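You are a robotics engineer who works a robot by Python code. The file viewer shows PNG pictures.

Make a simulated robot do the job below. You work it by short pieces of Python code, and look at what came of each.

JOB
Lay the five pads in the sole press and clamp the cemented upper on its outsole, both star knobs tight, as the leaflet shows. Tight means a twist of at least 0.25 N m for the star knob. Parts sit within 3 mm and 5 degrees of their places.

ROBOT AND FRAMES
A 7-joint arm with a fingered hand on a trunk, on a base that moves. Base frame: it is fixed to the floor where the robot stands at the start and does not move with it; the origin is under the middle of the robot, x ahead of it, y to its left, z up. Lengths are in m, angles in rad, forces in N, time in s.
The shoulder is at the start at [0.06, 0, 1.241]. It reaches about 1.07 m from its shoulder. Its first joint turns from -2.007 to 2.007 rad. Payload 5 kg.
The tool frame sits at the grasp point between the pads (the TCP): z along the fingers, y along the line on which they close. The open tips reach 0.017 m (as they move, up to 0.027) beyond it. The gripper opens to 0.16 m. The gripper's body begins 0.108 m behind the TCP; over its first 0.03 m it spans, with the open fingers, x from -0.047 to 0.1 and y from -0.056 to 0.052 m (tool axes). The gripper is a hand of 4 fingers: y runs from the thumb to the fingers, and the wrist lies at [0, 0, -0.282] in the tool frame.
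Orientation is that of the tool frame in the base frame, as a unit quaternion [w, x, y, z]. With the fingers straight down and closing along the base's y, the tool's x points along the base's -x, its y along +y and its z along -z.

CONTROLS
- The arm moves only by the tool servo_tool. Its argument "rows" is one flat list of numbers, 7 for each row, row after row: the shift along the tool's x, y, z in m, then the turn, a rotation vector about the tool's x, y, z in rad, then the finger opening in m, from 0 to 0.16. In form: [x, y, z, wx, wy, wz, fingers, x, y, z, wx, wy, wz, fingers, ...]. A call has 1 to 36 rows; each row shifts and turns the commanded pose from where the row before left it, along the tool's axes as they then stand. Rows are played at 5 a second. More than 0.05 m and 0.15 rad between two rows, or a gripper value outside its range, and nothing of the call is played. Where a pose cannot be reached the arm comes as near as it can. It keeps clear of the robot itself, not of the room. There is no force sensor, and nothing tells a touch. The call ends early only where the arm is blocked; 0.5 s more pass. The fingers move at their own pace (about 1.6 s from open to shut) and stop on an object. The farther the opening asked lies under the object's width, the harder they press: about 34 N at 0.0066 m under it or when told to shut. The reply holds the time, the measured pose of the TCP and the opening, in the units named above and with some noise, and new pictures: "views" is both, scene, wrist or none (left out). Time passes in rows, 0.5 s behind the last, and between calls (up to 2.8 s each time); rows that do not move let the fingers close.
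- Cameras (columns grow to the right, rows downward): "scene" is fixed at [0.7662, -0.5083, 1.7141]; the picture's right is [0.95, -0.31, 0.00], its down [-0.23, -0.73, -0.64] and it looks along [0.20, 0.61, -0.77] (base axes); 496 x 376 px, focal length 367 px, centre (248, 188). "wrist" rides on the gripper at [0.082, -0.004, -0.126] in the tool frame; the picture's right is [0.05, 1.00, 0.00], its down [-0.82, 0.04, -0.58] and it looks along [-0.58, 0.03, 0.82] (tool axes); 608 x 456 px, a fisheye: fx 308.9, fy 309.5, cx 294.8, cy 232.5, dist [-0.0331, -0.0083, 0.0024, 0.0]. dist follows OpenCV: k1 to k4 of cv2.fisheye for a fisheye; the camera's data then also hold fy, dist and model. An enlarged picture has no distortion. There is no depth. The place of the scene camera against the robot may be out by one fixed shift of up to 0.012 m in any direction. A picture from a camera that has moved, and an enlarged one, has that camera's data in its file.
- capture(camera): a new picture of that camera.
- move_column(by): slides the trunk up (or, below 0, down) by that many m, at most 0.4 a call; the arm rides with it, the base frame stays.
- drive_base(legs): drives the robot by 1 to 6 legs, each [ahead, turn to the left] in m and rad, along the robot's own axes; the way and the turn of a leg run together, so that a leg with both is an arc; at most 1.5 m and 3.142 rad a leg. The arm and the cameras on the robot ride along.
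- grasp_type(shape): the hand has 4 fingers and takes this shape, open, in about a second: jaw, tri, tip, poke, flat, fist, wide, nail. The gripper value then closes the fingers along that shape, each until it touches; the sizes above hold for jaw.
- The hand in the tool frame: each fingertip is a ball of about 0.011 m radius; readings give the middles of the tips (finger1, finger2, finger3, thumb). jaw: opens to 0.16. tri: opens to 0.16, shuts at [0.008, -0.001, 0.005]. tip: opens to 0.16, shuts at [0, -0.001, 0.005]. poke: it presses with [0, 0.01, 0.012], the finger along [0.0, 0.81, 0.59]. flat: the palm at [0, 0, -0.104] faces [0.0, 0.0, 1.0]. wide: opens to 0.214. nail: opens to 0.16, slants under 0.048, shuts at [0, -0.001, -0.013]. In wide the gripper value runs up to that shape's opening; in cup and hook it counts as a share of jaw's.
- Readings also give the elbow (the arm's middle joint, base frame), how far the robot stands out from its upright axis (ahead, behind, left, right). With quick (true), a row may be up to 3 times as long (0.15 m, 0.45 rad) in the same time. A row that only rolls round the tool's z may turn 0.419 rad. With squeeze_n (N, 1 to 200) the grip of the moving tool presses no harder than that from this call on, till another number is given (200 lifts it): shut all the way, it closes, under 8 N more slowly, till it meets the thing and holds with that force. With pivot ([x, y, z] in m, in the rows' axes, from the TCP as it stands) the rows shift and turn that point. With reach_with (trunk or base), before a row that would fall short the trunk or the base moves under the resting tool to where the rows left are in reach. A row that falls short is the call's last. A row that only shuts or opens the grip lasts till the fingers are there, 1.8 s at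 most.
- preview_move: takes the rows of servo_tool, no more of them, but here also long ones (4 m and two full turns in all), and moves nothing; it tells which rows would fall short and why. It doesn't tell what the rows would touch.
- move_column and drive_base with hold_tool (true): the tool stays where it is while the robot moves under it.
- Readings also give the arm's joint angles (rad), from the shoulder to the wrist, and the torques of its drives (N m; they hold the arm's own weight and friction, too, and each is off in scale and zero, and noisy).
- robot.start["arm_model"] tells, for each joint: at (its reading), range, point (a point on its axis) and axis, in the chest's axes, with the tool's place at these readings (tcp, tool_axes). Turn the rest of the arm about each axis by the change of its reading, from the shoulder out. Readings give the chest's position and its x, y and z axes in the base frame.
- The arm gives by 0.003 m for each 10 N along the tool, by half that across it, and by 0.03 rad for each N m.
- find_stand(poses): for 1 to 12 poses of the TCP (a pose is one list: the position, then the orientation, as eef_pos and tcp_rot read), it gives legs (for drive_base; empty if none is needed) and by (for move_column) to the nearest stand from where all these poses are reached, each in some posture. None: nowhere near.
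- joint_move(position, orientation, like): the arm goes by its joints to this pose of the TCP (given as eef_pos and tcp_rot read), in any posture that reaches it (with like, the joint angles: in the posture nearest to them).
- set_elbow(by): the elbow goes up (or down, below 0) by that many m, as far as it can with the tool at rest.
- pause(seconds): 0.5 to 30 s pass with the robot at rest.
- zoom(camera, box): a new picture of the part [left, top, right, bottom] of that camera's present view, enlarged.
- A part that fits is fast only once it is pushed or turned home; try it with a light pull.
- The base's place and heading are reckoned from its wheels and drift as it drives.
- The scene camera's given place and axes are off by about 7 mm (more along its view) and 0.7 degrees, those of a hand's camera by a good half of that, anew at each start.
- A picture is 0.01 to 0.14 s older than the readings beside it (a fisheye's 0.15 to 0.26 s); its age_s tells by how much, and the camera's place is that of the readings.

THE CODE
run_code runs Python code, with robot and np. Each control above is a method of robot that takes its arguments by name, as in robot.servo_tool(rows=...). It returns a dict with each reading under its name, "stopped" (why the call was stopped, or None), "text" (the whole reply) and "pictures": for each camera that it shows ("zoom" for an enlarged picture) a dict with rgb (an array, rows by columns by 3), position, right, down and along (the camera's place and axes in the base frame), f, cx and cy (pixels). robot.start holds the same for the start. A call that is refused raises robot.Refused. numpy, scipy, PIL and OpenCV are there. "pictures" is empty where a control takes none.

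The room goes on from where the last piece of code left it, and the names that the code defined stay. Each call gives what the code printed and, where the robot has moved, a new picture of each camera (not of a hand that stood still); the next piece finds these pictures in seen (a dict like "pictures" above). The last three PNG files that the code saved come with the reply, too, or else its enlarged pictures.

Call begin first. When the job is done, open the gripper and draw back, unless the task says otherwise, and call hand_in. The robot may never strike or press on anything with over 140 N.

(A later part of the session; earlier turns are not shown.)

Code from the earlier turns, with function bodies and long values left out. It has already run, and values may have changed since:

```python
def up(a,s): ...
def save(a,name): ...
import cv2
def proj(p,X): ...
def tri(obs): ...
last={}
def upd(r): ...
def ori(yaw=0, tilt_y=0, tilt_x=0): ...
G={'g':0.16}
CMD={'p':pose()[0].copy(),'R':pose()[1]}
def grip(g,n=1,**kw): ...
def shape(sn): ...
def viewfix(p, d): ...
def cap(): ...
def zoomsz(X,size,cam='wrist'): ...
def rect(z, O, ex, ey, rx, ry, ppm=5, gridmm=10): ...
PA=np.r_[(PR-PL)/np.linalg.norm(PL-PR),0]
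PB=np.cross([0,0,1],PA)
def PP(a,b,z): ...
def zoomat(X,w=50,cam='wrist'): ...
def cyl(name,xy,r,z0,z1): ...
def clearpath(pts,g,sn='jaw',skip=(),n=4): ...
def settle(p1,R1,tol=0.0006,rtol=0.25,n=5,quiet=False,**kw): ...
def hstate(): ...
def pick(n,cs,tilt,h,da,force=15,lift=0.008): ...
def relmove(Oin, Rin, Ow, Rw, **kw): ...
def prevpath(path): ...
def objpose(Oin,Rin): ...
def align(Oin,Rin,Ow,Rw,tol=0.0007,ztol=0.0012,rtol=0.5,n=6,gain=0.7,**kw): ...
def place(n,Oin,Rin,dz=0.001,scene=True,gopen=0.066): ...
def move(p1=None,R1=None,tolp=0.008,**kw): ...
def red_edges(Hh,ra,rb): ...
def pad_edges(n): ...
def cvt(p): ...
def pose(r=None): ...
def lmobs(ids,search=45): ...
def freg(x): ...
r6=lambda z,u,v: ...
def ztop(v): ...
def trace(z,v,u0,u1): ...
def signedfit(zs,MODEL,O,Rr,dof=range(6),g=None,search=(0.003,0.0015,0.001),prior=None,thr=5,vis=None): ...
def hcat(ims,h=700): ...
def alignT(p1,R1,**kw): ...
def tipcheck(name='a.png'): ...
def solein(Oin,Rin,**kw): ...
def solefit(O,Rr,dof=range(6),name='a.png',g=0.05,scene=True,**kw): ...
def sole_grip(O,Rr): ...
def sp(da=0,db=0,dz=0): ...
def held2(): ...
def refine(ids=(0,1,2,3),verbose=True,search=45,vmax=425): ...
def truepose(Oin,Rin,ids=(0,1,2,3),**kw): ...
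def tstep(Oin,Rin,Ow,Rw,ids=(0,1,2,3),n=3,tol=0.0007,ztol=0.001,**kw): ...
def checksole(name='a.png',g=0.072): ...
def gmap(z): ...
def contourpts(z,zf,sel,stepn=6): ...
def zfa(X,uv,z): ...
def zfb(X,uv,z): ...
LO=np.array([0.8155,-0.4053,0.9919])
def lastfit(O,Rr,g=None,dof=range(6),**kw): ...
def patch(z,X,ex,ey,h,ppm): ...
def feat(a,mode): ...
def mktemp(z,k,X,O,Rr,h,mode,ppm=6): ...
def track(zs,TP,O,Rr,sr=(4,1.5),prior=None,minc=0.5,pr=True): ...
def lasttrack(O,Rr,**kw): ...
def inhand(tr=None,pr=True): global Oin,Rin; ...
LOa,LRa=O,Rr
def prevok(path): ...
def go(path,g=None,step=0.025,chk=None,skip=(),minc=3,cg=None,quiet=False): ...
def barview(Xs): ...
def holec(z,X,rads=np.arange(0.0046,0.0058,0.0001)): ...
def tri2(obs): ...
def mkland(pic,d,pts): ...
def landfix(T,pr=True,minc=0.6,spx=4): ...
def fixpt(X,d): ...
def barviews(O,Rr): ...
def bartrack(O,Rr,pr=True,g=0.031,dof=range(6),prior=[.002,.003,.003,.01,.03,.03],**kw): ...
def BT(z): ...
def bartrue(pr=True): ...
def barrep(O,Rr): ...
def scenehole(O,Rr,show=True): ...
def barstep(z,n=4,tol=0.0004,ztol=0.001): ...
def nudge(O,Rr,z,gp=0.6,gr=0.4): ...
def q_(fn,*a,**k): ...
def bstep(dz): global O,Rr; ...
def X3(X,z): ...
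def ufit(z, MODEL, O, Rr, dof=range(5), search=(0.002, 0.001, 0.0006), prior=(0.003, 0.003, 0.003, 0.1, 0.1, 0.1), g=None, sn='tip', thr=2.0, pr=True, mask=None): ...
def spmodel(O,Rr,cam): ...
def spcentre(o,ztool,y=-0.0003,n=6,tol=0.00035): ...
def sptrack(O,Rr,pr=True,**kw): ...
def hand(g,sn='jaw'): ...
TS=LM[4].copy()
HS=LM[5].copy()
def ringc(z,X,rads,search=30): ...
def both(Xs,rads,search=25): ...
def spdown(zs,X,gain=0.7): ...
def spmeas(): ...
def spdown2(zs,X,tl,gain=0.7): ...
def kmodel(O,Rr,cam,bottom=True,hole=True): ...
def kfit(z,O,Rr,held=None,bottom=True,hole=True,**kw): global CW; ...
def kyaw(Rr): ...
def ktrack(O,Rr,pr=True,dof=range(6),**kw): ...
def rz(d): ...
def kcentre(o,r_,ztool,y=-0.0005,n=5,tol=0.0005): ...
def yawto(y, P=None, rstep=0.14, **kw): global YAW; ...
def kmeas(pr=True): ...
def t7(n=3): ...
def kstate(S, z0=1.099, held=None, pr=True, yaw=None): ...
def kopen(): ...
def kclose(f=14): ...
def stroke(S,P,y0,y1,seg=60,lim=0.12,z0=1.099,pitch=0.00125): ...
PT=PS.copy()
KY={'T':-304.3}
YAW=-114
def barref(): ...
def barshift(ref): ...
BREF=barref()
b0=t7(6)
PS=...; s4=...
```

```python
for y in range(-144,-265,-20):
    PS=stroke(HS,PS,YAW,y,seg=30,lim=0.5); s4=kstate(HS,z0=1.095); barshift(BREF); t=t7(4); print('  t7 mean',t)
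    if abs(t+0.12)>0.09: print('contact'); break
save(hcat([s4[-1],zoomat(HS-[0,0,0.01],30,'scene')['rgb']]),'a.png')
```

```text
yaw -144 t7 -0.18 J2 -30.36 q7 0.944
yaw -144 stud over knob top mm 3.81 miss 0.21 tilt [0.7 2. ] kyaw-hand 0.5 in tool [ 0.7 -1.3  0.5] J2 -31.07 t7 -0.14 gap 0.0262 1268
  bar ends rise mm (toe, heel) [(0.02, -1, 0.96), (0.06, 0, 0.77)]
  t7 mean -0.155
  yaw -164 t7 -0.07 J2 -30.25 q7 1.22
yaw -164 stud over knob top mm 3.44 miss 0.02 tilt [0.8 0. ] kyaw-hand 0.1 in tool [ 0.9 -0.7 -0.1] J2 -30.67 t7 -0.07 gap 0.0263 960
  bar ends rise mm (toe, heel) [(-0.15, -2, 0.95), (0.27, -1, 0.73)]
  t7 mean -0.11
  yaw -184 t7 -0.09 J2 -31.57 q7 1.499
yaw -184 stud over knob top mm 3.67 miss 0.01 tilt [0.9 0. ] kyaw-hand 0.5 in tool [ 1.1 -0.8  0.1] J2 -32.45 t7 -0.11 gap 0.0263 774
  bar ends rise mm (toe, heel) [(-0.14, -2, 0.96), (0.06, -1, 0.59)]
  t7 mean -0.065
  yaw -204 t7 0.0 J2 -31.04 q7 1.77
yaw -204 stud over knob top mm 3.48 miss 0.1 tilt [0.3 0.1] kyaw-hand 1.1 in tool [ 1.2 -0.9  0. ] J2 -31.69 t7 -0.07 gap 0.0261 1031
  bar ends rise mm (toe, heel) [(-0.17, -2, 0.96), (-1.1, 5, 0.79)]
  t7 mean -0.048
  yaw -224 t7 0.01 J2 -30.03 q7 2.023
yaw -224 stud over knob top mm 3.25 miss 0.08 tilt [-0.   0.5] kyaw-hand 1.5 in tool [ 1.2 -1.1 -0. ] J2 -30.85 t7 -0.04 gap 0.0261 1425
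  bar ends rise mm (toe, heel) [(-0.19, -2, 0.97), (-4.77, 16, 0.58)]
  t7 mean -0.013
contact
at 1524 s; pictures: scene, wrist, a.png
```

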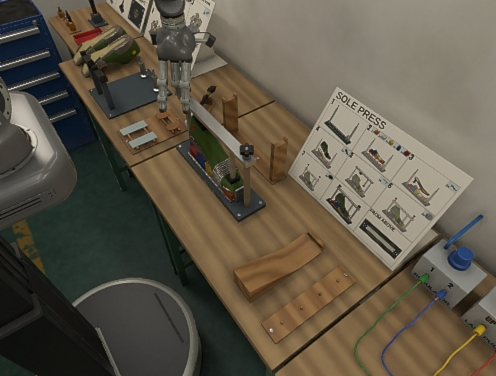

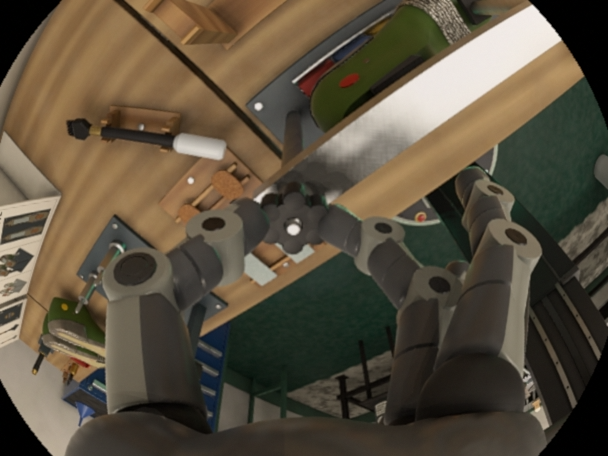

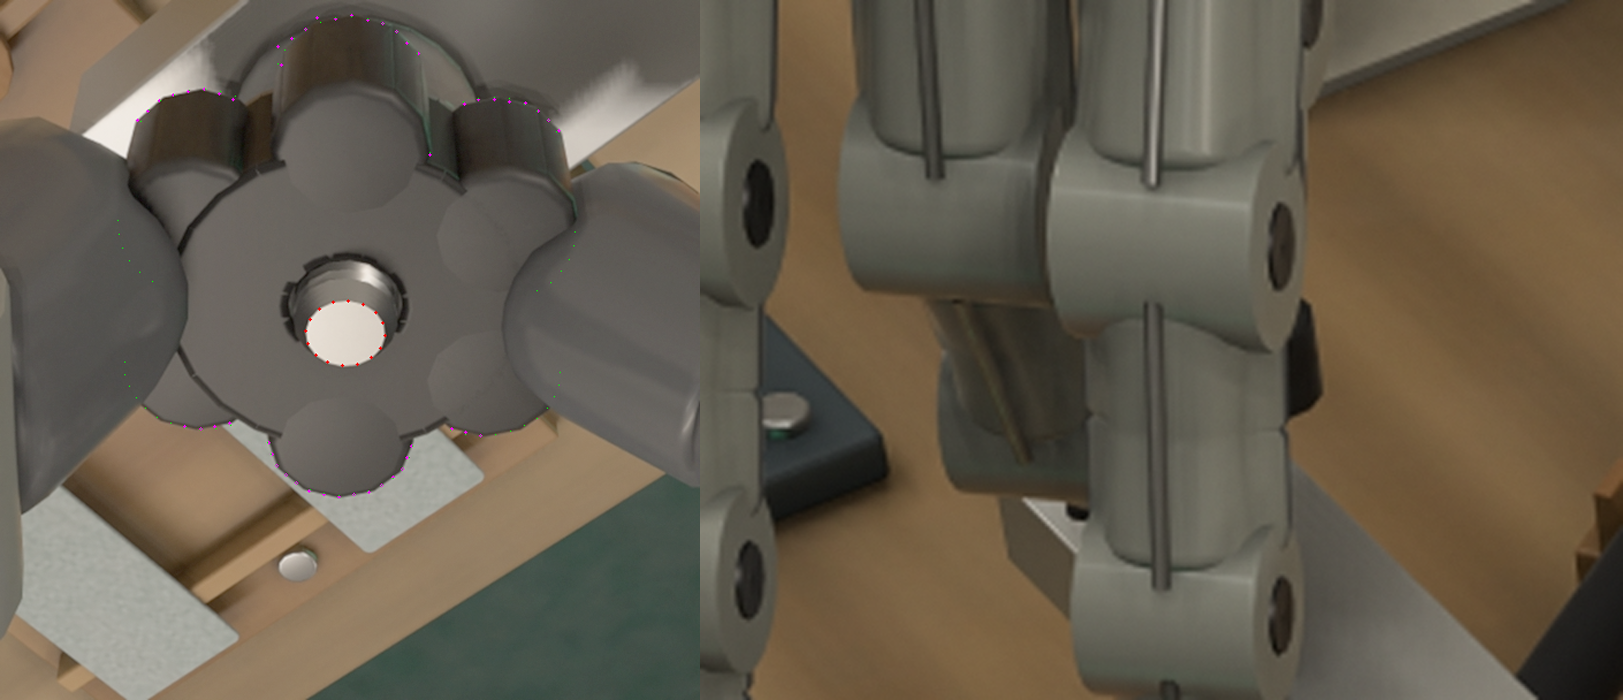

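```python
kopen(); s=kstate(HS,held=False,z0=1.095); KY['H']=YAW+(kyaw(s[2])-YAW+30)%60-30; PH=PS.copy(); print(KY,PH,PT)
cyl('kL',HS[:2],0.019,1.078,1.098)
def goknob(S,P,y):
    move(np.r_[CMD['p'][:2],1.16],sync=0,step=0.012,quiet=True)
    yawto(-120); move(np.r_[S[:2],1.16],ori(-120,0),sync=0,step=0.025,quiet=True); yawto(y,np.r_[P[:2],1.16]); 
    CMD['p'],CMD['R']=np.r_[P[:2],1.16],ori(y,0)
    move(np.r_[P[:2],1.125],sync=0,step=0.012,quiet=True); settle(np.r_[P[:2],1.125],ori(y,0),tol=0.0012,rtol=0.5,n=2,quiet=True)
    move(P,sync=0,step=0.006,quiet=True)
goknob(TS,PT+[0,0,0.0005],55.7); s=kstate(TS,held=False,z0=1.097); print(last['joint angles'])
```

```text
yaw -224 stud over knob top mm 3.43 miss 0.07 tilt [0.2 0. ] kyaw-hand 2.4 in tool [ 2.1 -0.9 -0. ] J2 -26.76 t7 -0.17 gap 0.0464 1456
{'T': -304.3, 'H': np.float64(-222.05269915686188)} [0.9395 0.1063 1.0958] [ 0.9372 -0.2043  1.0982]
yaw 55.7 stud over knob top mm 1.53 miss 0.09 tilt [ 0.3 -0.3] kyaw-hand -0.2 in tool [ 0.4 -2.  -0.7] J2 -25.71 t7 -0.14 gap 0.0462 1166
[0.459, 0.55, 0.283, 2.037, -0.433, 0.677, -2.726]
at 1545 s; pictures: scene, wrist, 3397_zoom.png, 3407_zoom.png
```

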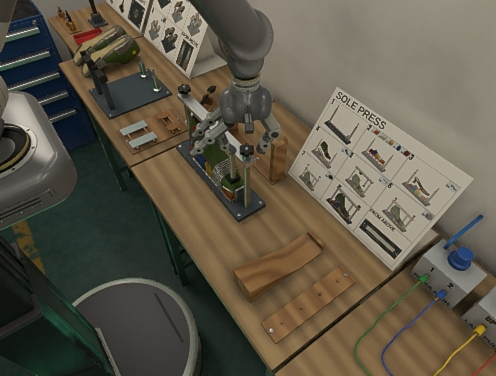

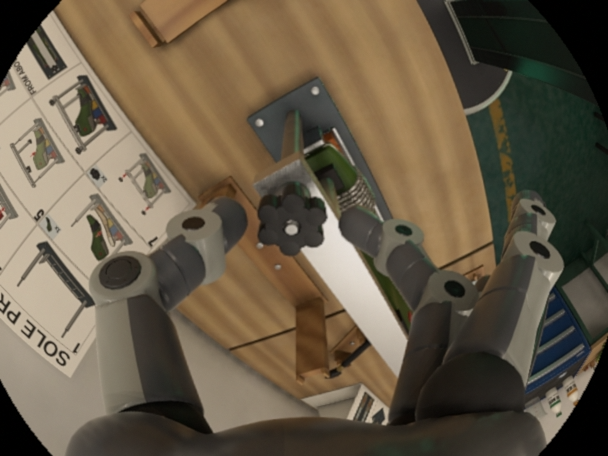

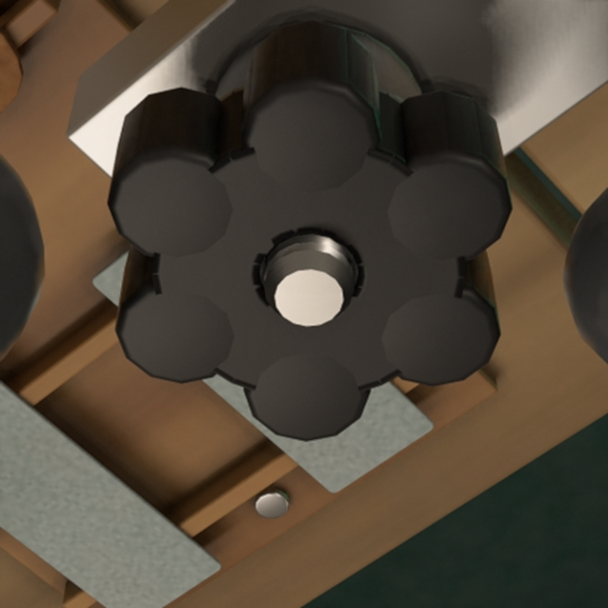

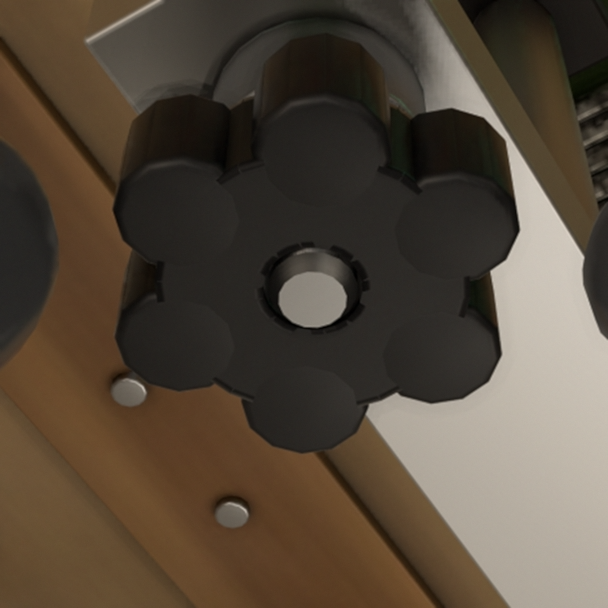

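```python
PS=PT+[0,0,-0.0003]; CMD['p']=CMD['p'].copy()
kclose(); PS=stroke(TS,PS,55.7,-304.3,lim=0.10); s=kstate(TS,z0=1.096)
if YAW<-300 and abs(t7(4)+0.13)<0.08:
    kopen(); yawto(55.7,PS); kclose()
    for y in np.arange(25.7,-305,-30):
        PS=stroke(TS,PS,YAW,y,seg=30,lim=0.5); s=kstate(TS,z0=1.095); barshift(BREF); t=t7(4); print('  t7 mean',t)
        if abs(t+0.125)>0.085: print('contact'); break
save(hcat([s[-1],zoomat(TS-[0,0,0.01],30,'scene')['rgb']]),'a.png')
```

```text
yaw -4.299999999999997 t7 -0.13 J2 -25.54 q7 -1.874
  yaw -64.3 t7 -0.15 J2 -25.97 q7 -1.038
  yaw -124.3 t7 -0.14 J2 -25.01 q7 -0.206
  yaw -184.3 t7 -0.13 J2 -24.79 q7 0.592
  yaw -244.3 t7 -0.1 J2 -24.61 q7 1.407
  yaw -304.3 t7 -0.13 J2 -24.56 q7 2.267
yaw -304.3 stud over knob top mm 2.83 miss 0.06 tilt [-0.4 -0.4] kyaw-hand -0.1 in tool [ 0.7 -1.3  0.2] J2 -24.44 t7 -0.13 gap 0.0279 1141
  yaw 25.700000000000003 t7 -0.14 J2 -27.75 q7 -2.297
yaw 25.700000000000003 stud over knob top mm 3.01 miss 0.03 tilt [-0.5 -0.3] kyaw-hand 0.8 in tool [ 0.2 -1.2 -0.2] J2 -28.21 t7 -0.16 gap 0.0285 917
  bar ends rise mm (toe, heel) [(-0.2, -2, 0.84), (0.14, 0, 0.82)]
  t7 mean -0.145
  yaw -4.299999999999997 t7 -0.12 J2 -27.22 q7 -1.894
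yaw -4.299999999999997 stud over knob top mm 3.11 miss 0.04 tilt [-0.5 -0.1] kyaw-hand 1.1 in tool [ 0.3 -0.9 -0.1] J2 -27.19 t7 -0.1 gap 0.028 855
  bar ends rise mm (toe, heel) [(-0.11, -2, 0.95), (0.15, 0, 0.82)]
  t7 mean -0.148
  yaw -34.3 t7 -0.12 J2 -26.78 q7 -1.468
yaw -34.3 stud over knob top mm 2.91 miss 0.08 tilt [ 0.  -0.6] kyaw-hand 1.1 in tool [ 0.8 -0.7 -0.9] J2 -26.78 t7 -0.17 gap 0.0279 831
  bar ends rise mm (toe, heel) [(-0.3, -1, 0.89), (0.15, 0, 0.82)]
  t7 mean -0.138
  yaw -64.3 t7 -0.1 J2 -25.64 q7 -1.035
yaw -64.3 stud over knob top mm 3.25 miss 0.01 tilt [-0.1  0.4] kyaw-hand 0.8 in tool [ 0.8 -0.7 -0.5] J2 -25.72 t7 -0.13 gap 0.028 1221
  bar ends rise mm (toe, heel) [(-0.29, -1, 0.91), (0.15, 0, 0.82)]
  t7 mean -0.14
  yaw -94.3 t7 -0.12 J2 -26.4 q7 -0.62
yaw -94.3 stud over knob top mm 3.13 miss 0.06 tilt [-0.5 -0. ] kyaw-hand 0.8 in tool [ 1.2 -0.7 -0.9] J2 -26.48 t7 -0.08 gap 0.0279 1605
  bar ends rise mm (toe, heel) [(-0.34, -2, 0.64), (0.08, 0, 0.83)]
  t7 mean -0.095
  yaw -124.3 t7 -0.12 J2 -25.27 q7 -0.216
yaw -124.3 stud over knob top mm 3.21 miss 0.01 tilt [-0.2  0. ] kyaw-hand 0.7 in tool [ 1.2 -0.8 -0.6] J2 -25.56 t7 -0.13 gap 0.0279 1487
  bar ends rise mm (toe, heel) [(-0.42, -2, 0.57), (0.08, 0, 0.83)]
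  t7 mean -0.095
  yaw -154.3 t7 -0.03 J2 -25.0 q7 0.19
yaw -154.3 stud over knob top mm 3.48 miss 0.06 tilt [0.2 0.2] kyaw-hand 1.0 in tool [ 1.  -1.  -0.3] J2 -25.41 t7 -0.03 gap 0.0278 1163
  bar ends rise mm (toe, heel) [(-0.39, -2, 0.79), (0.07, 0, 0.83)]
  t7 mean -0.053
  yaw -184.3 t7 0.02 J2 -23.12 q7 0.578
yaw -184.3 stud over knob top mm 4.02 miss 0.03 tilt [ 1.5 -0. ] kyaw-hand 1.7 in tool [ 1.2 -1.5 -0.4] J2 -24.07 t7 0.05 gap 0.0284 872
  bar ends rise mm (toe, heel) [(-0.33, -2, 0.96), (0.07, 0, 0.83)]
  t7 mean 0.055
contact
at 1613 s; pictures: scene, wrist, a.png
```

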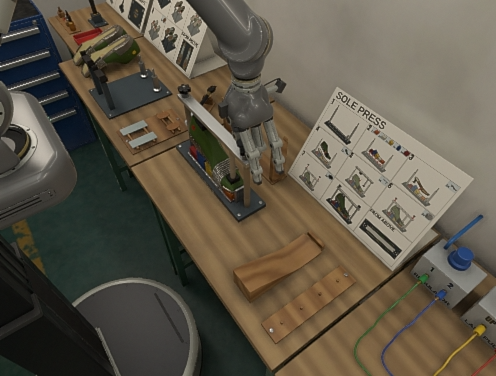

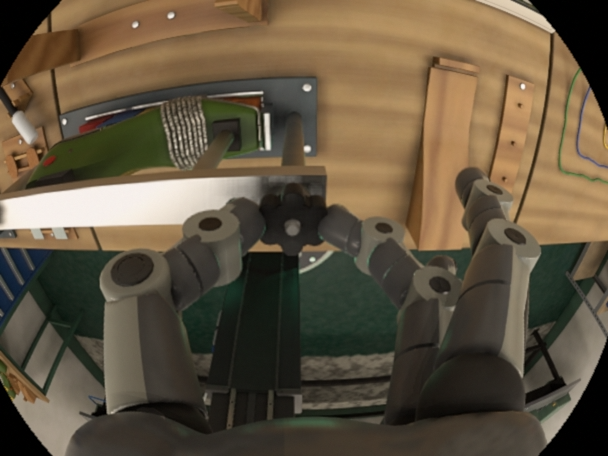

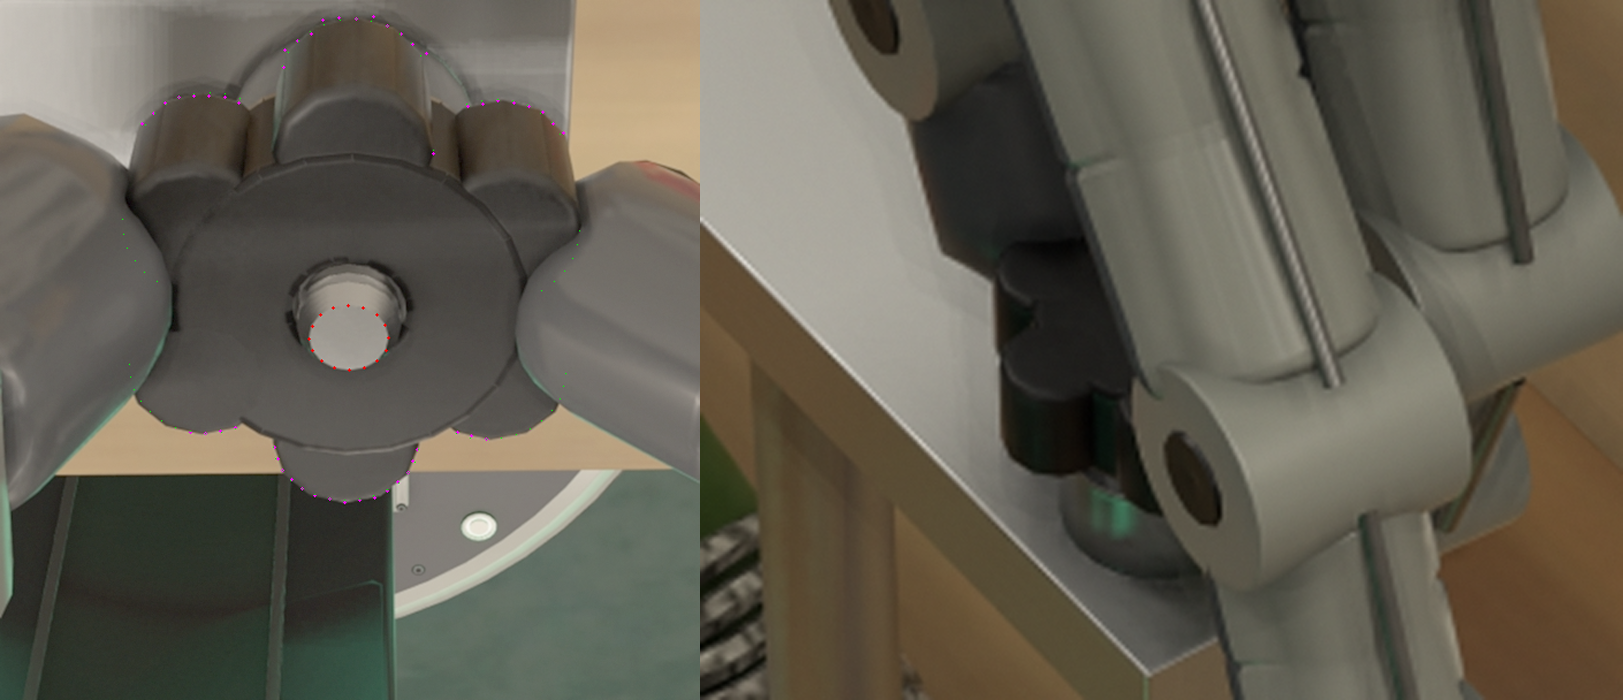

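```python
def tighten(S,P,base,target=0.40,ymin=-305,stepd=10):
    grip(0.0,squeeze_n=26); upd(robot.pause(seconds=0.6)); prev=None
    while YAW-stepd>=ymin:
        P=P-[0,0,0.00125*stepd/360]; yawto(YAW-stepd,P,rstep=0.06); t=t7(4)-base
        s=kstate(S,z0=1.0945,pr=False); lag=(kyaw(s[2])-YAW+30)%60-30
        print('yaw',round(YAW,1),'torque',round(t,3),'knob lag deg',round(lag,1),'stud over top',round(s[0]*1000,1),'gap',last['finger_gap'])
        if t>=target: break
        if lag>14: print('slipping'); break
    return P,s
PS,s=tighten(TS,PS,-0.14); barshift(BREF); hstate()
save(s[-1],'a.png')
```

```text
yaw -194.3 torque 0.235 knob lag deg 1.0 stud over top 4.4 gap 0.0276
yaw -204.3 torque 0.257 knob lag deg 0.7 stud over top 4.2 gap 0.0276
yaw -214.3 torque 0.298 knob lag deg 1.3 stud over top 4.1 gap 0.0276
yaw -224.3 torque 0.315 knob lag deg 1.2 stud over top 3.9 gap 0.0277
yaw -234.3 torque 0.387 knob lag deg 2.3 stud over top 3.7 gap 0.0277
yaw -244.3 torque 0.403 knob lag deg 2.6 stud over top 3.7 gap 0.0277
  bar ends rise mm (toe, heel) [(1.49, 12, 0.13), (0.09, 0, 0.82)]
gap 0.0277 tips [[0.0292, 0.0953, 0.0043], [-0.0005, 0.0204, 0.0048], [-0.03, 0.0943, 0.005], [-0.0005, -0.0261, 0.0027]] tq [0.25, -25.23, -12.04, -5.75, -0.09, 0.95, 0.25]
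at 1635 s; pictures: scene, wrist, a.png
```

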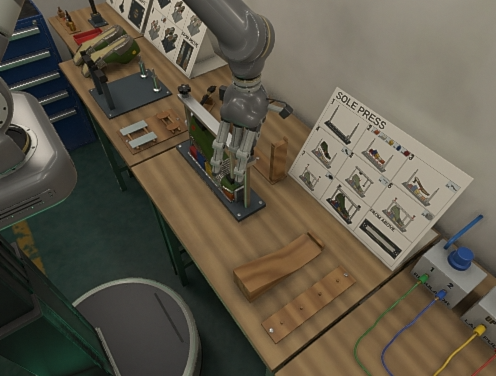

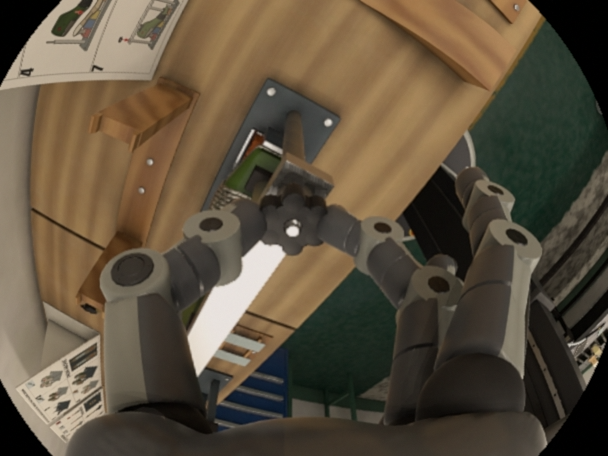

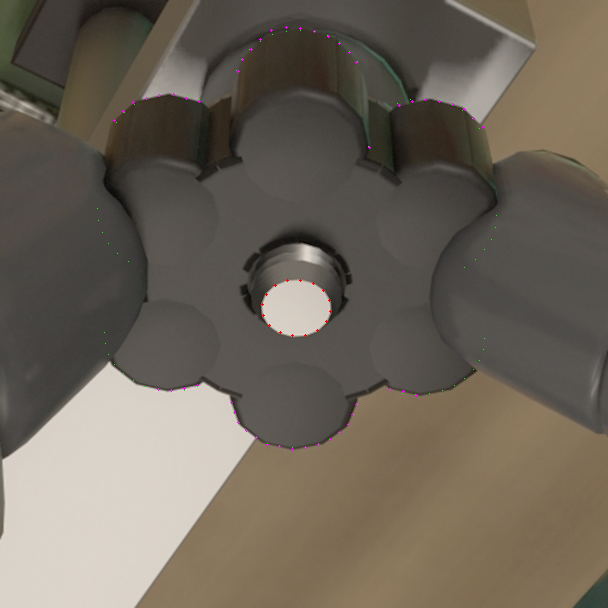

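```python
k0=kyaw(s[2]); kopen(); s=kstate(TS,held=False,z0=1.0945); print('spring back deg',round(kyaw(s[2])-k0,2),'free t7',t7(5)); KY['T']=YAW+(kyaw(s[2])-YAW+30)%60-30; PT=PS.copy()
y=KY['H']+180; goknob(HS,PH+[0,0,0.0002],y); s=kstate(HS,held=False,z0=1.095); bH=t7(6); print('free',bH)
kclose(); PS=PH.copy()
PS,s=tighten(HS,PS,bH,ymin=-250); barshift(BREF); hstate()
save(s[-1],'a.png')
```

```text
yaw -244.3 stud over knob top mm 3.59 miss 0.05 tilt [ 0.3 -0.2] kyaw-hand 3.8 in tool [ 1.9 -1.7  0. ] J2 -24.21 t7 -0.11 gap 0.0455 1413
spring back deg 0.93 free t7 -0.162
yaw -42.05269915686188 stud over knob top mm 3.3 miss 0.0 tilt [ 0.1 -0.1] kyaw-hand -0.2 in tool [ 1.3 -1.2 -1.3] J2 -29.5 t7 -0.17 gap 0.0455 735
free -0.157
yaw -52.1 torque 0.175 knob lag deg 1.1 stud over top 3.5 gap 0.0273
yaw -62.1 torque 0.192 knob lag deg 1.5 stud over top 3.4 gap 0.0274
yaw -72.1 torque 0.229 knob lag deg 1.6 stud over top 3.7 gap 0.0275
yaw -82.1 torque 0.29 knob lag deg 1.9 stud over top 3.4 gap 0.0269
yaw -92.1 torque 0.324 knob lag deg 1.8 stud over top 3.4 gap 0.0268
yaw -102.1 torque 0.35 knob lag deg 2.4 stud over top 4.2 gap 0.0271
yaw -112.1 torque 0.404 knob lag deg 2.4 stud over top 4.0 gap 0.027
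  bar ends rise mm (toe, heel) [(-0.38, -2, 0.97), (0.03, 0, 0.77)]
gap 0.027 tips [[0.0304, 0.0942, 0.0047], [0.0001, 0.0227, 0.0057], [-0.0297, 0.0949, 0.0051], [-0.0004, -0.0249, 0.0019]] tq [-0.47, -29.59, -4.74, -10.18, 0.52, 0.49, 0.22]
at 1690 s; pictures: scene, wrist, a.png
```

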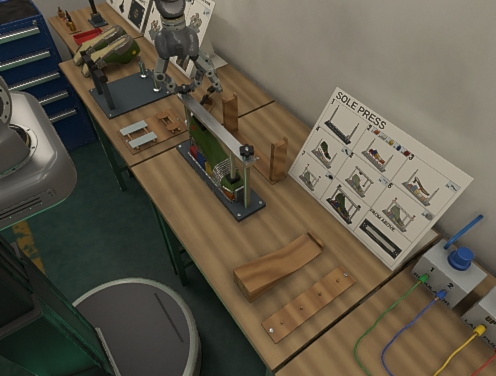

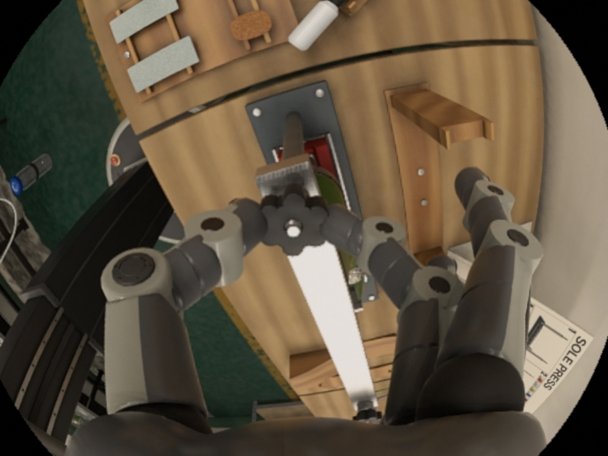

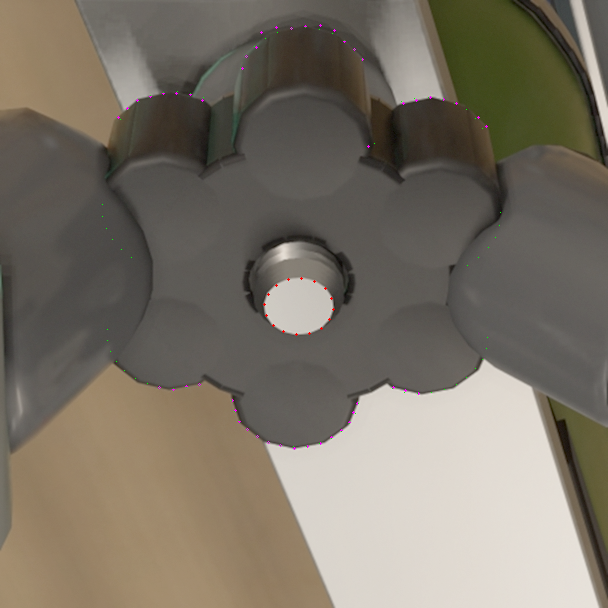

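```python
k0=kyaw(s[2]); kopen(); s=kstate(HS,held=False,z0=1.0945); print('spring back deg',round(kyaw(s[2])-k0,2)); KY['H']=YAW+(kyaw(s[2])-YAW+30)%60-30; PH=PS.copy()
y=KY['T']+120; goknob(TS,PT+[0,0,0.0002],y); s=kstate(TS,held=False,z0=1.0945); k0=kyaw(s[2]); bT=t7(6); print('free',bT)
kclose(26)
for i in range(3):
    yawto(YAW-2.5,PT,rstep=0.03); t=t7(5)-bT; s=kstate(TS,z0=1.0945,pr=False); print('hand',round(YAW-y,1),'knob',round(kyaw(s[2])-k0,1),'torque',round(t,3))
    if t>0.40: break
kopen(); s=kstate(TS,held=False,z0=1.0945); print('knob net turn',round(kyaw(s[2])-k0,1))
move(np.r_[CMD['p'][:2],1.17],sync=0,step=0.012,quiet=True)
save(zoomsz(PP(0,0,1.0),0.42,'scene')['rgb'],'a.png')
```

```text
yaw -112.05269915686188 stud over knob top mm 3.59 miss 0.15 tilt [-0.5  0.8] kyaw-hand 3.5 in tool [ 1.8 -0.6 -1.4] J2 -27.99 t7 -0.22 gap 0.0484 1384
spring back deg 1.44
yaw -120.736900475671 stud over knob top mm 3.55 miss 0.08 tilt [-0.1  0.3] kyaw-hand -0.2 in tool [ 1.8 -1.  -0.3] J2 -26.33 t7 -0.17 gap 0.0484 1391
free -0.137
hand -2.5 knob -0.4 torque 0.193
hand -5.0 knob -1.6 torque 0.403
yaw -125.736900475671 stud over knob top mm 3.51 miss 0.01 tilt [0.  0.1] kyaw-hand 4.1 in tool [ 2.5 -1.1 -1. ] J2 -25.43 t7 -0.13 gap 0.0472 1438
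knob net turn -0.7
at 1723 s; pictures: scene, wrist, a.png
```

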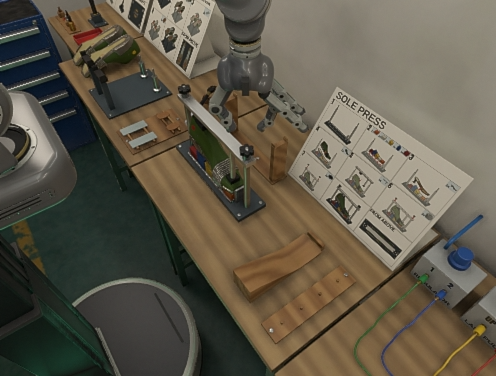

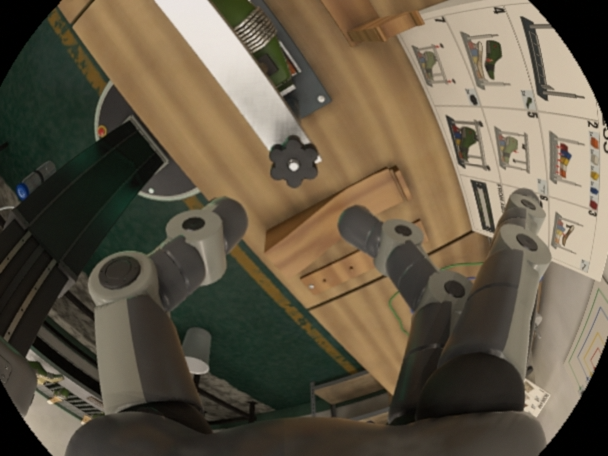

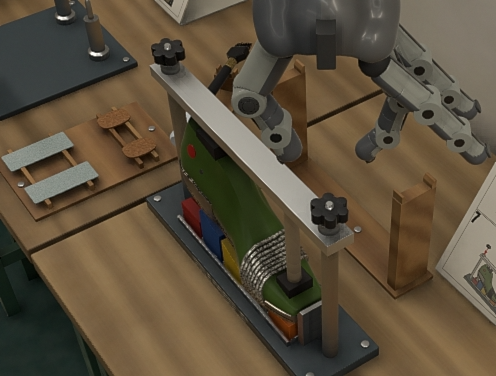

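```python
yawto(-60,np.r_[0.92,-0.15,1.18]); shape('jaw')
go([((0.87,-0.06,1.17),ori(-20,0)),((0.84,-0.049,1.13),ori(0,-10)),((0.835,-0.049,1.06),ori(0,-13))],g=0.16,quiet=True,minc=15)
upd(robot.pause(seconds=0.6)); cap(); d=refine((0,1,2,3))
f1=viewfix(zoomsz(PP(0,0,0.97),0.36),d)
dotN=LOa+LRa.apply(np.array([0.8115,-0.4273,0.968])-LO+[-0.0005,0,0]); dotF=LOa+LRa.apply(np.array([0.8115,-0.3832,0.968])-LO+[-0.0005,0,0])
def redc(z,X):
    a=z['rgb'].astype(np.float32); m=((a[...,0]>1.9*a[...,1])&(a[...,0]>50)).astype(np.uint8); n,lab,st,ce=cv2.connectedComponentsWithStats(m); c=proj(z,X)[0]
    j=1+np.argmin(np.linalg.norm(ce[1:]-c,axis=1)+1000*(st[1:,4]<300)); return ce[j]+0.5
zN=viewfix(zoomsz(dotN,0.05),d); cN=redc(zN,dotN)
zS=zoomat(dotN,30,'scene'); cS=redc(zS,dotN); X,res=tri([(zN,*cN),(zS,*cS)]); e=X-dotN; print('near dot moved a,b,z',(np.array([e@PA,e@PB,e[2]])*1000).round(1),res*1000)
save(up(f1['rgb'][::-1,::-1],2),'a.png')
```

```text
[(45.5, 'bar', 'f3tip'), (46.8, 'heelblk', 'f3tip'), (47.1, 'lastAt', 'f3tip'), (64.1, 'lastA', 'f3tip')]
ids [(0, 896), (1, 418), (2, 885), (3, 249)] before [2.1 2.5 2.3 5.8] after [0.1 0.2 0.6 7. ] D [-0.45 -0.47 -0.13] [-0.13  0.05 -0.11]
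near dot moved a,b,z [-1.2  0.5 -0.2] [0.0949 0.0949]
at 1731 s; pictures: scene, wrist, a.png
```

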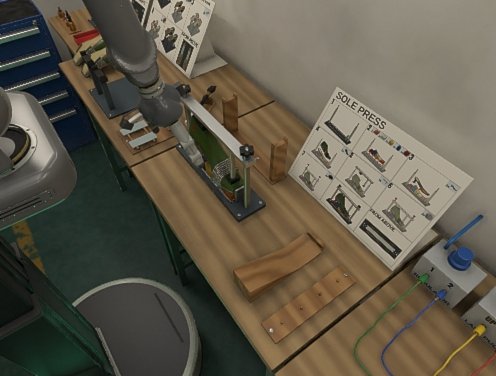

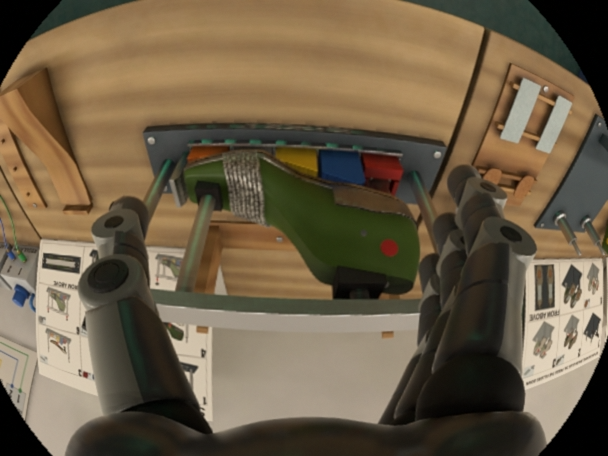

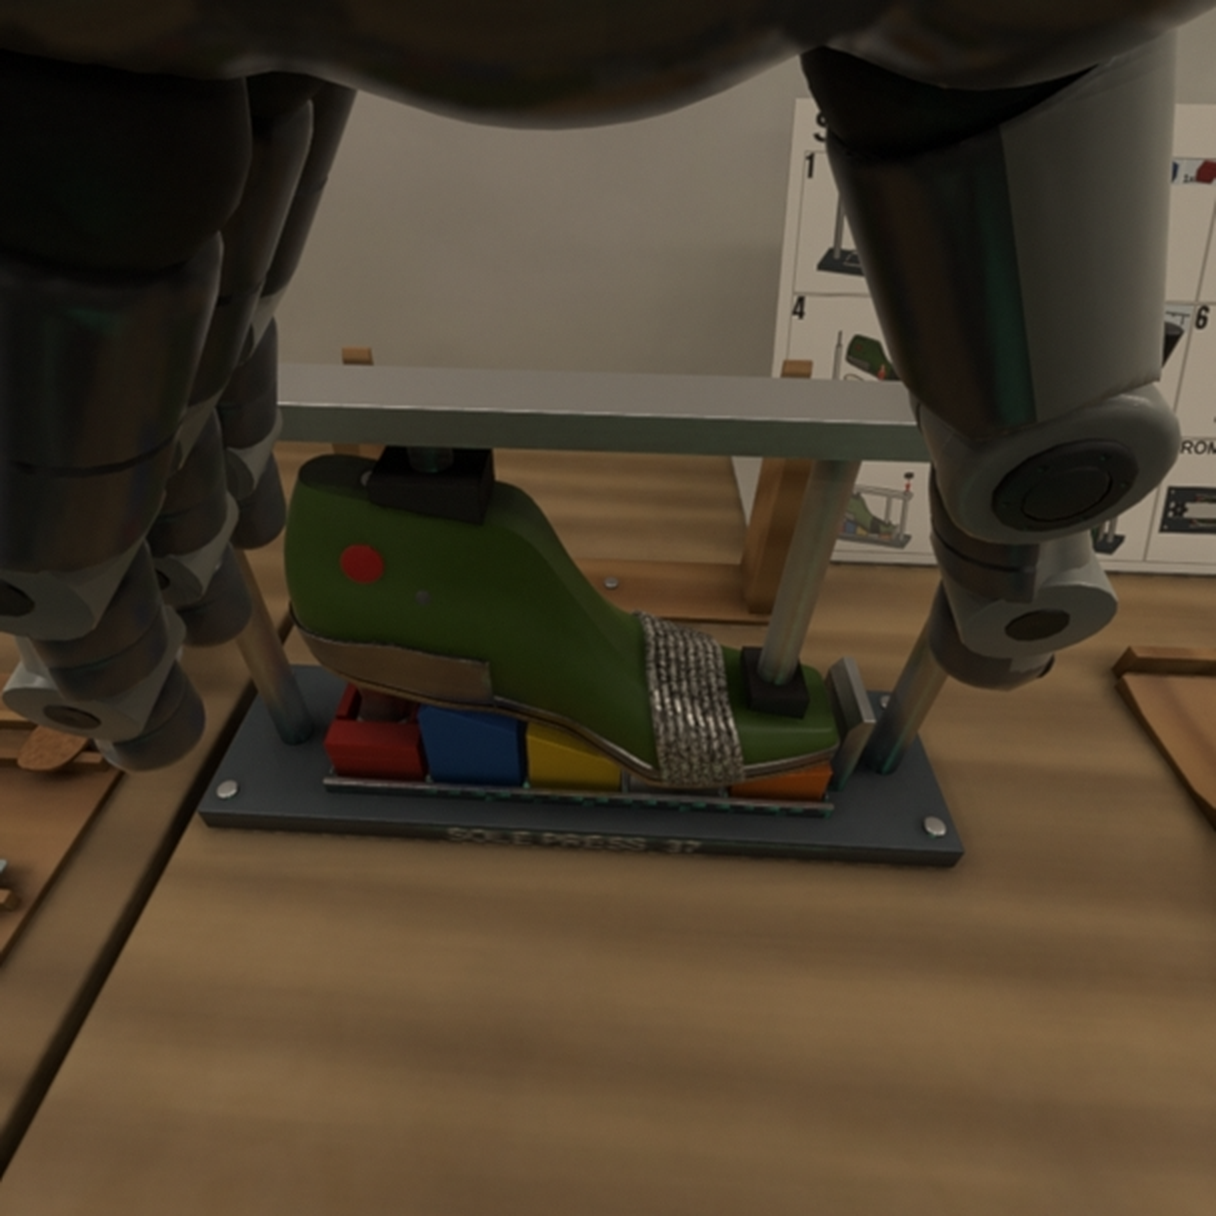

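```python
go([((0.84,-0.049,1.14),ori(0,-8)),((0.90,-0.049,1.19),ori(0,5)),((0.985,-0.049,1.19),ori(0,15))],quiet=True,minc=15)
upd(robot.pause(seconds=0.6)); cap(); d=refine((0,1,2,3)); top=viewfix(zoomsz(PP(0,0,1.0),0.40),d); print(top['position'])
i1=rect(top,PP(0,0,0.93),PA,PB,(-215,215),(-70,70),ppm=3,gridmm=0)
go([((1.02,-0.049,1.18),ori(-90,0)),((1.03,-0.049,1.16),ori(-180,-8))],quiet=True,minc=15)
upd(robot.pause(seconds=0.6)); cap(); back=zoomsz(PP(0,0,0.97),0.38)
save(i1,'a.png'); save(up(back['rgb'][::-1,::-1],2),'b.png')
save(hcat([zoomsz(PP(0.11,0,0.91),0.09,'scene')['rgb'],zoomsz(PP(-0.07,-0.02,0.93),0.12,'scene')['rgb']]),'c.png')
```

```text
[(45.5, 'bar', 'f3tip'), (46.6, 'heelblk', 'f3tip'), (47.2, 'lastAt', 'f3tip'), (64.4, 'lastA', 'f3tip')]
ids [(0, 1059), (1, 1060), (2, 1075), (3, 1099)] before [0.2 0.2 0.4 0.3] after [0.1 0.  0.1 0.1] D [0.09 0.09 0.53] [-0.01  0.   -0.05]
[ 0.934  -0.0539  1.3365]
[(81.6, 'kR', 'f3tip'), (81.7, 'kL', 'thtip'), (89.3, 'bar', 'thtip'), (92.6, 'thrL', 'thtip')]
at 1743 s; pictures: scene, wrist, a.png, b.png, c.png
```

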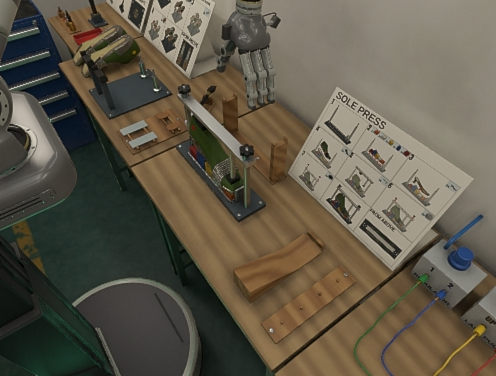

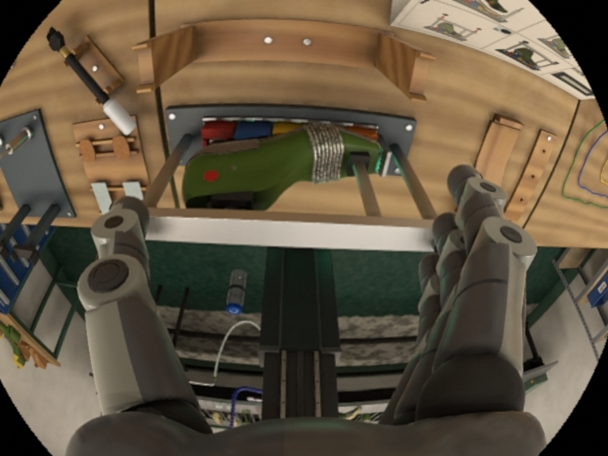

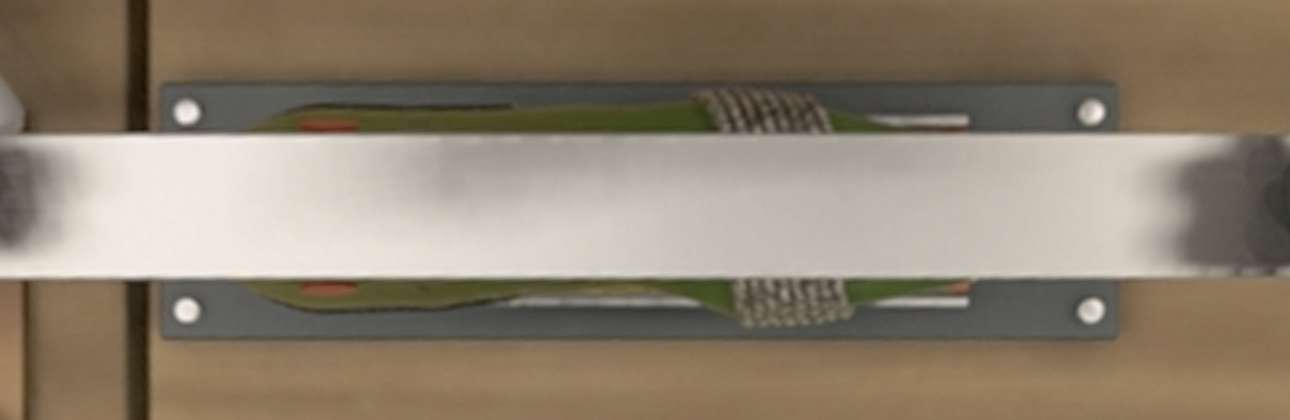

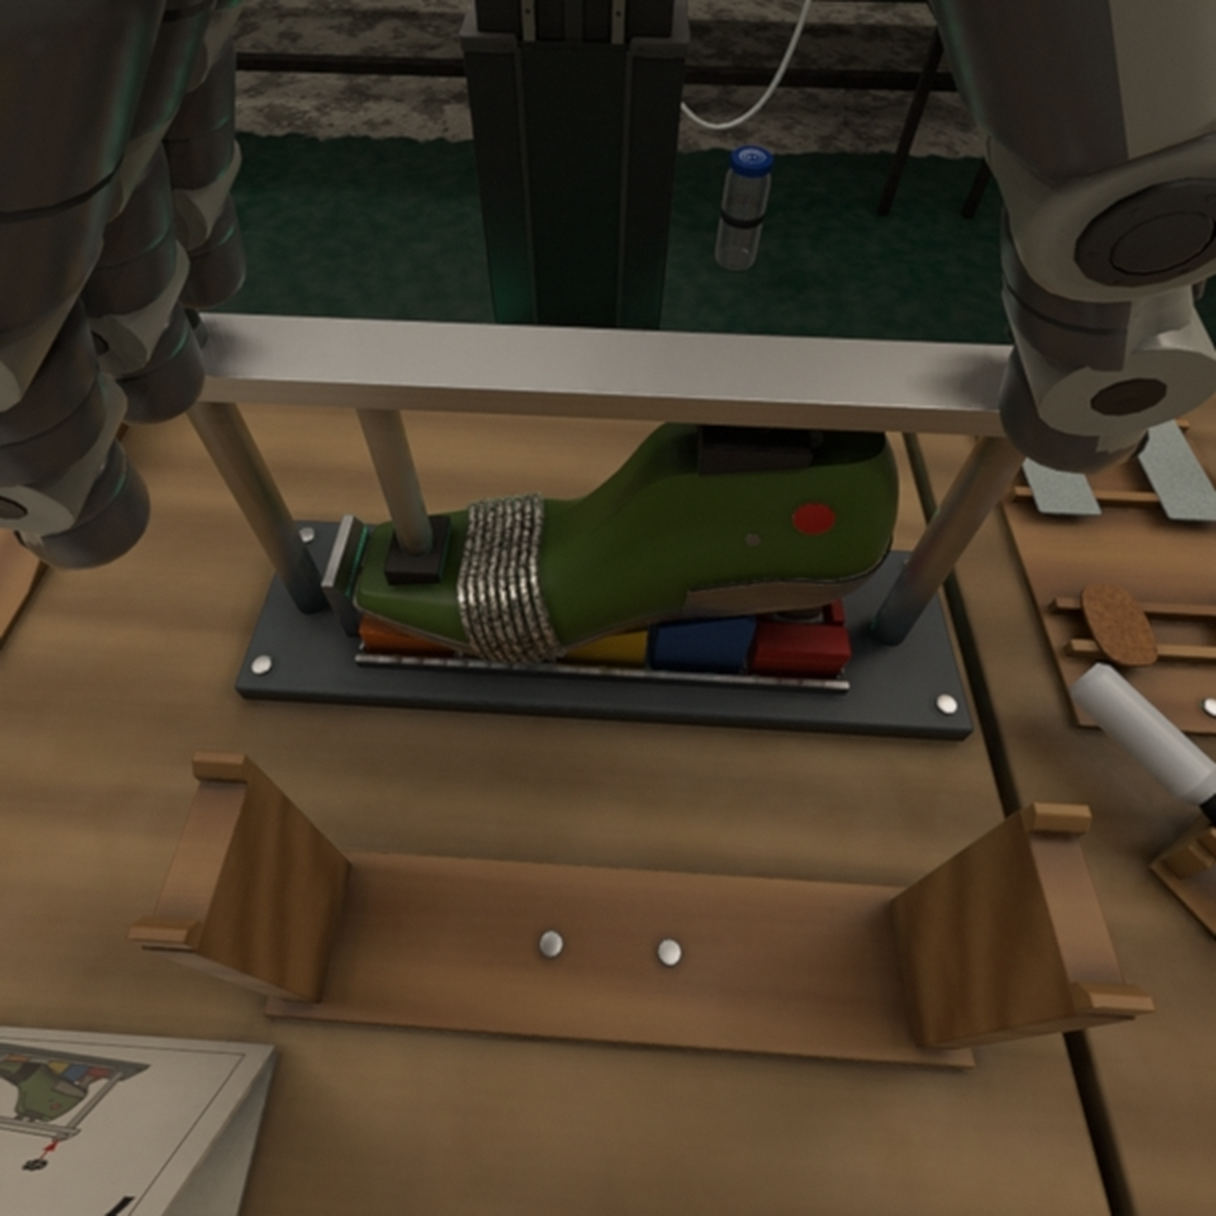

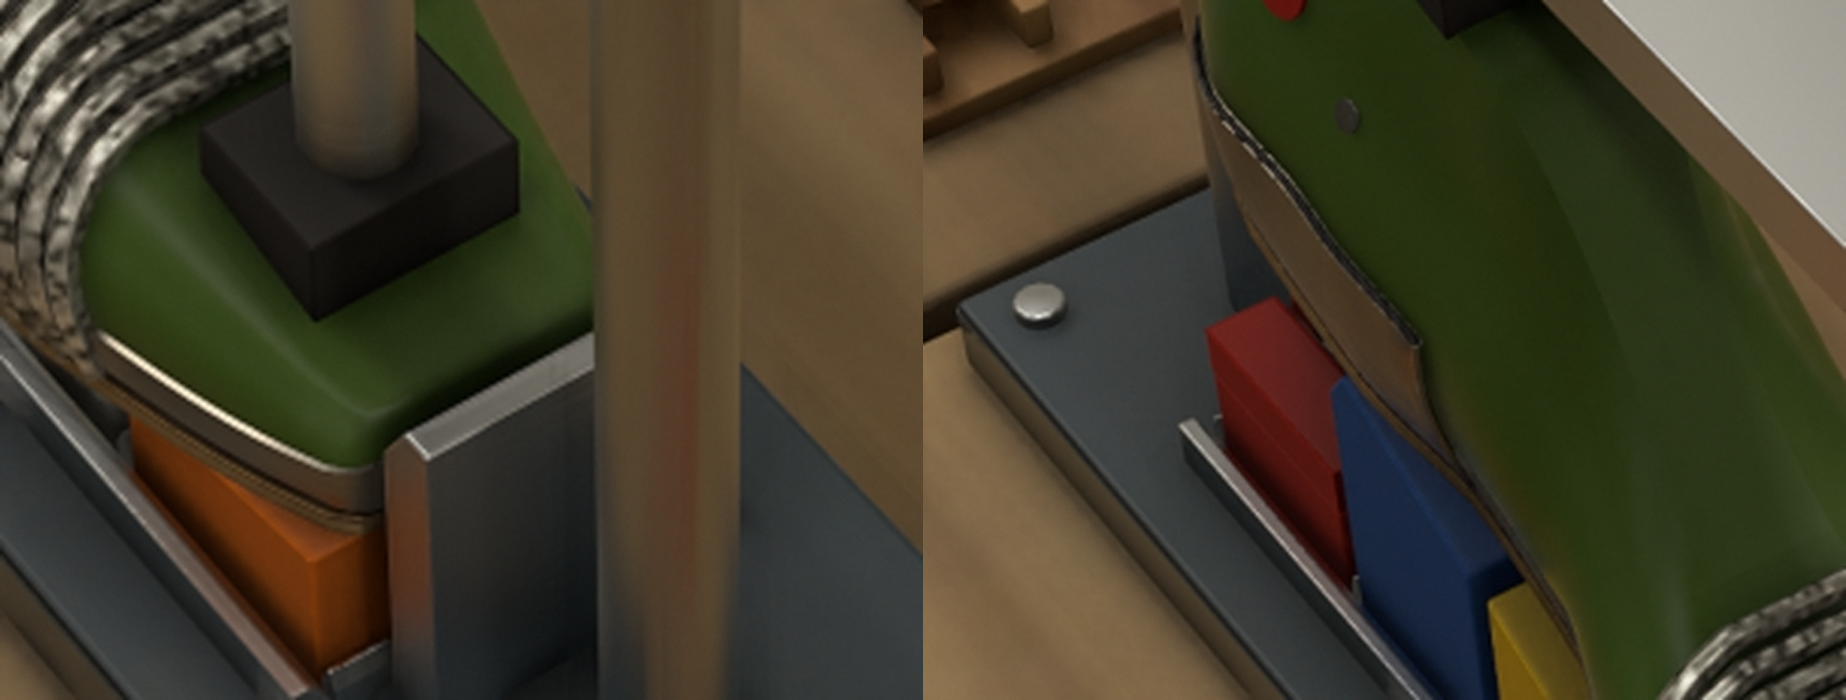

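```python
r = robot.pause(seconds=0.5)
print(r['text'])
```

```text
time_s: 1743.5
eef_pos: [0.9951, 0.2709, 1.1586]
tcp_rot: [0.012, 0.986, 0.155, -0.067]
finger_gap: 0.1587
shape: jaw
fingertips: [[0.0301, 0.0904, 0.0063], [-0.0002, 0.0899, 0.0054], [-0.0304, 0.0909, 0.006], [-0.0003, -0.0933, 0.0038]]
joint angles: [-0.698, 0.88, -0.908, 1.587, 0.302, 1.407, 0.768]
joint torques: [0.21, -30.22, -11.94, -9.29, -0.23, -0.06, -0.14]
elbow: [0.6717, 0.297, 1.6051]
trunk travel left (down, up): [-0.985, 0.005]
robot x, y, heading: [0.4151, 0.0306, 0.303]
stands out: [0.745, 0.302, 0.345, 0.345]
chest position: [0.4208, 0.0325, 1.3759]
chest axes: [[0.954, 0.2997, -0.0001], [-0.2997, 0.954, -0.0001], [0.0, 0.0001, 1.0]]
at 1743 s; pictures: scene, wrist
```

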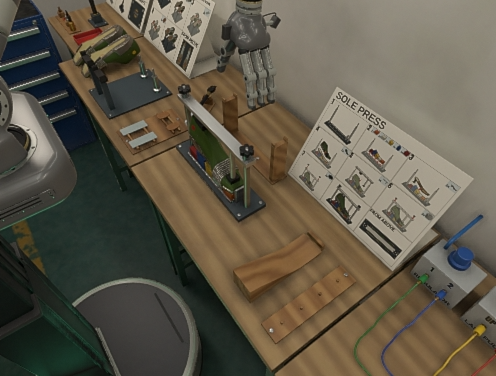

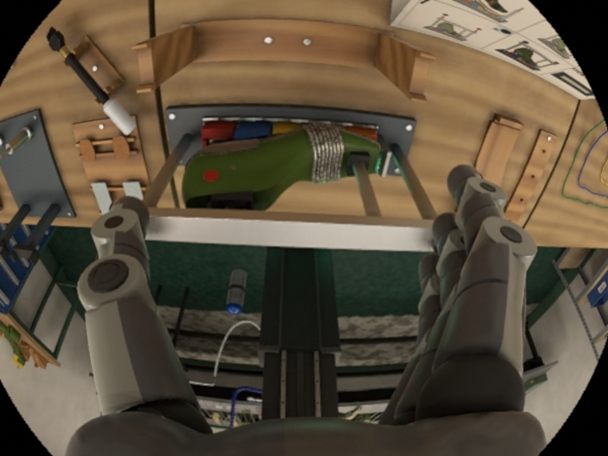

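```python
path=[((1.02,-0.049,1.24),ori(-120,0)),((0.90,-0.10,1.26),ori(-60,0)),((0.84,-0.12,1.26),ori(-20,0))]
o=clearpath([(CMD['p'],CMD['R'])]+path,G['g'],last['shape'])
print(o[:3])
print(prevok(path))
```

```text
[(81.4, 'kR', 'f3tip'), (91.6, 'bar', 'f3tip'), (93.0, 'thrR', 'f3tip'), (93.5, 'kL', 'thtip')]
[(81.4, 'kR', 'f3tip'), (91.6, 'bar', 'f3tip'), (93.0, 'thrR', 'f3tip')]
True
at 1743 s; pictures: scene, wrist
```

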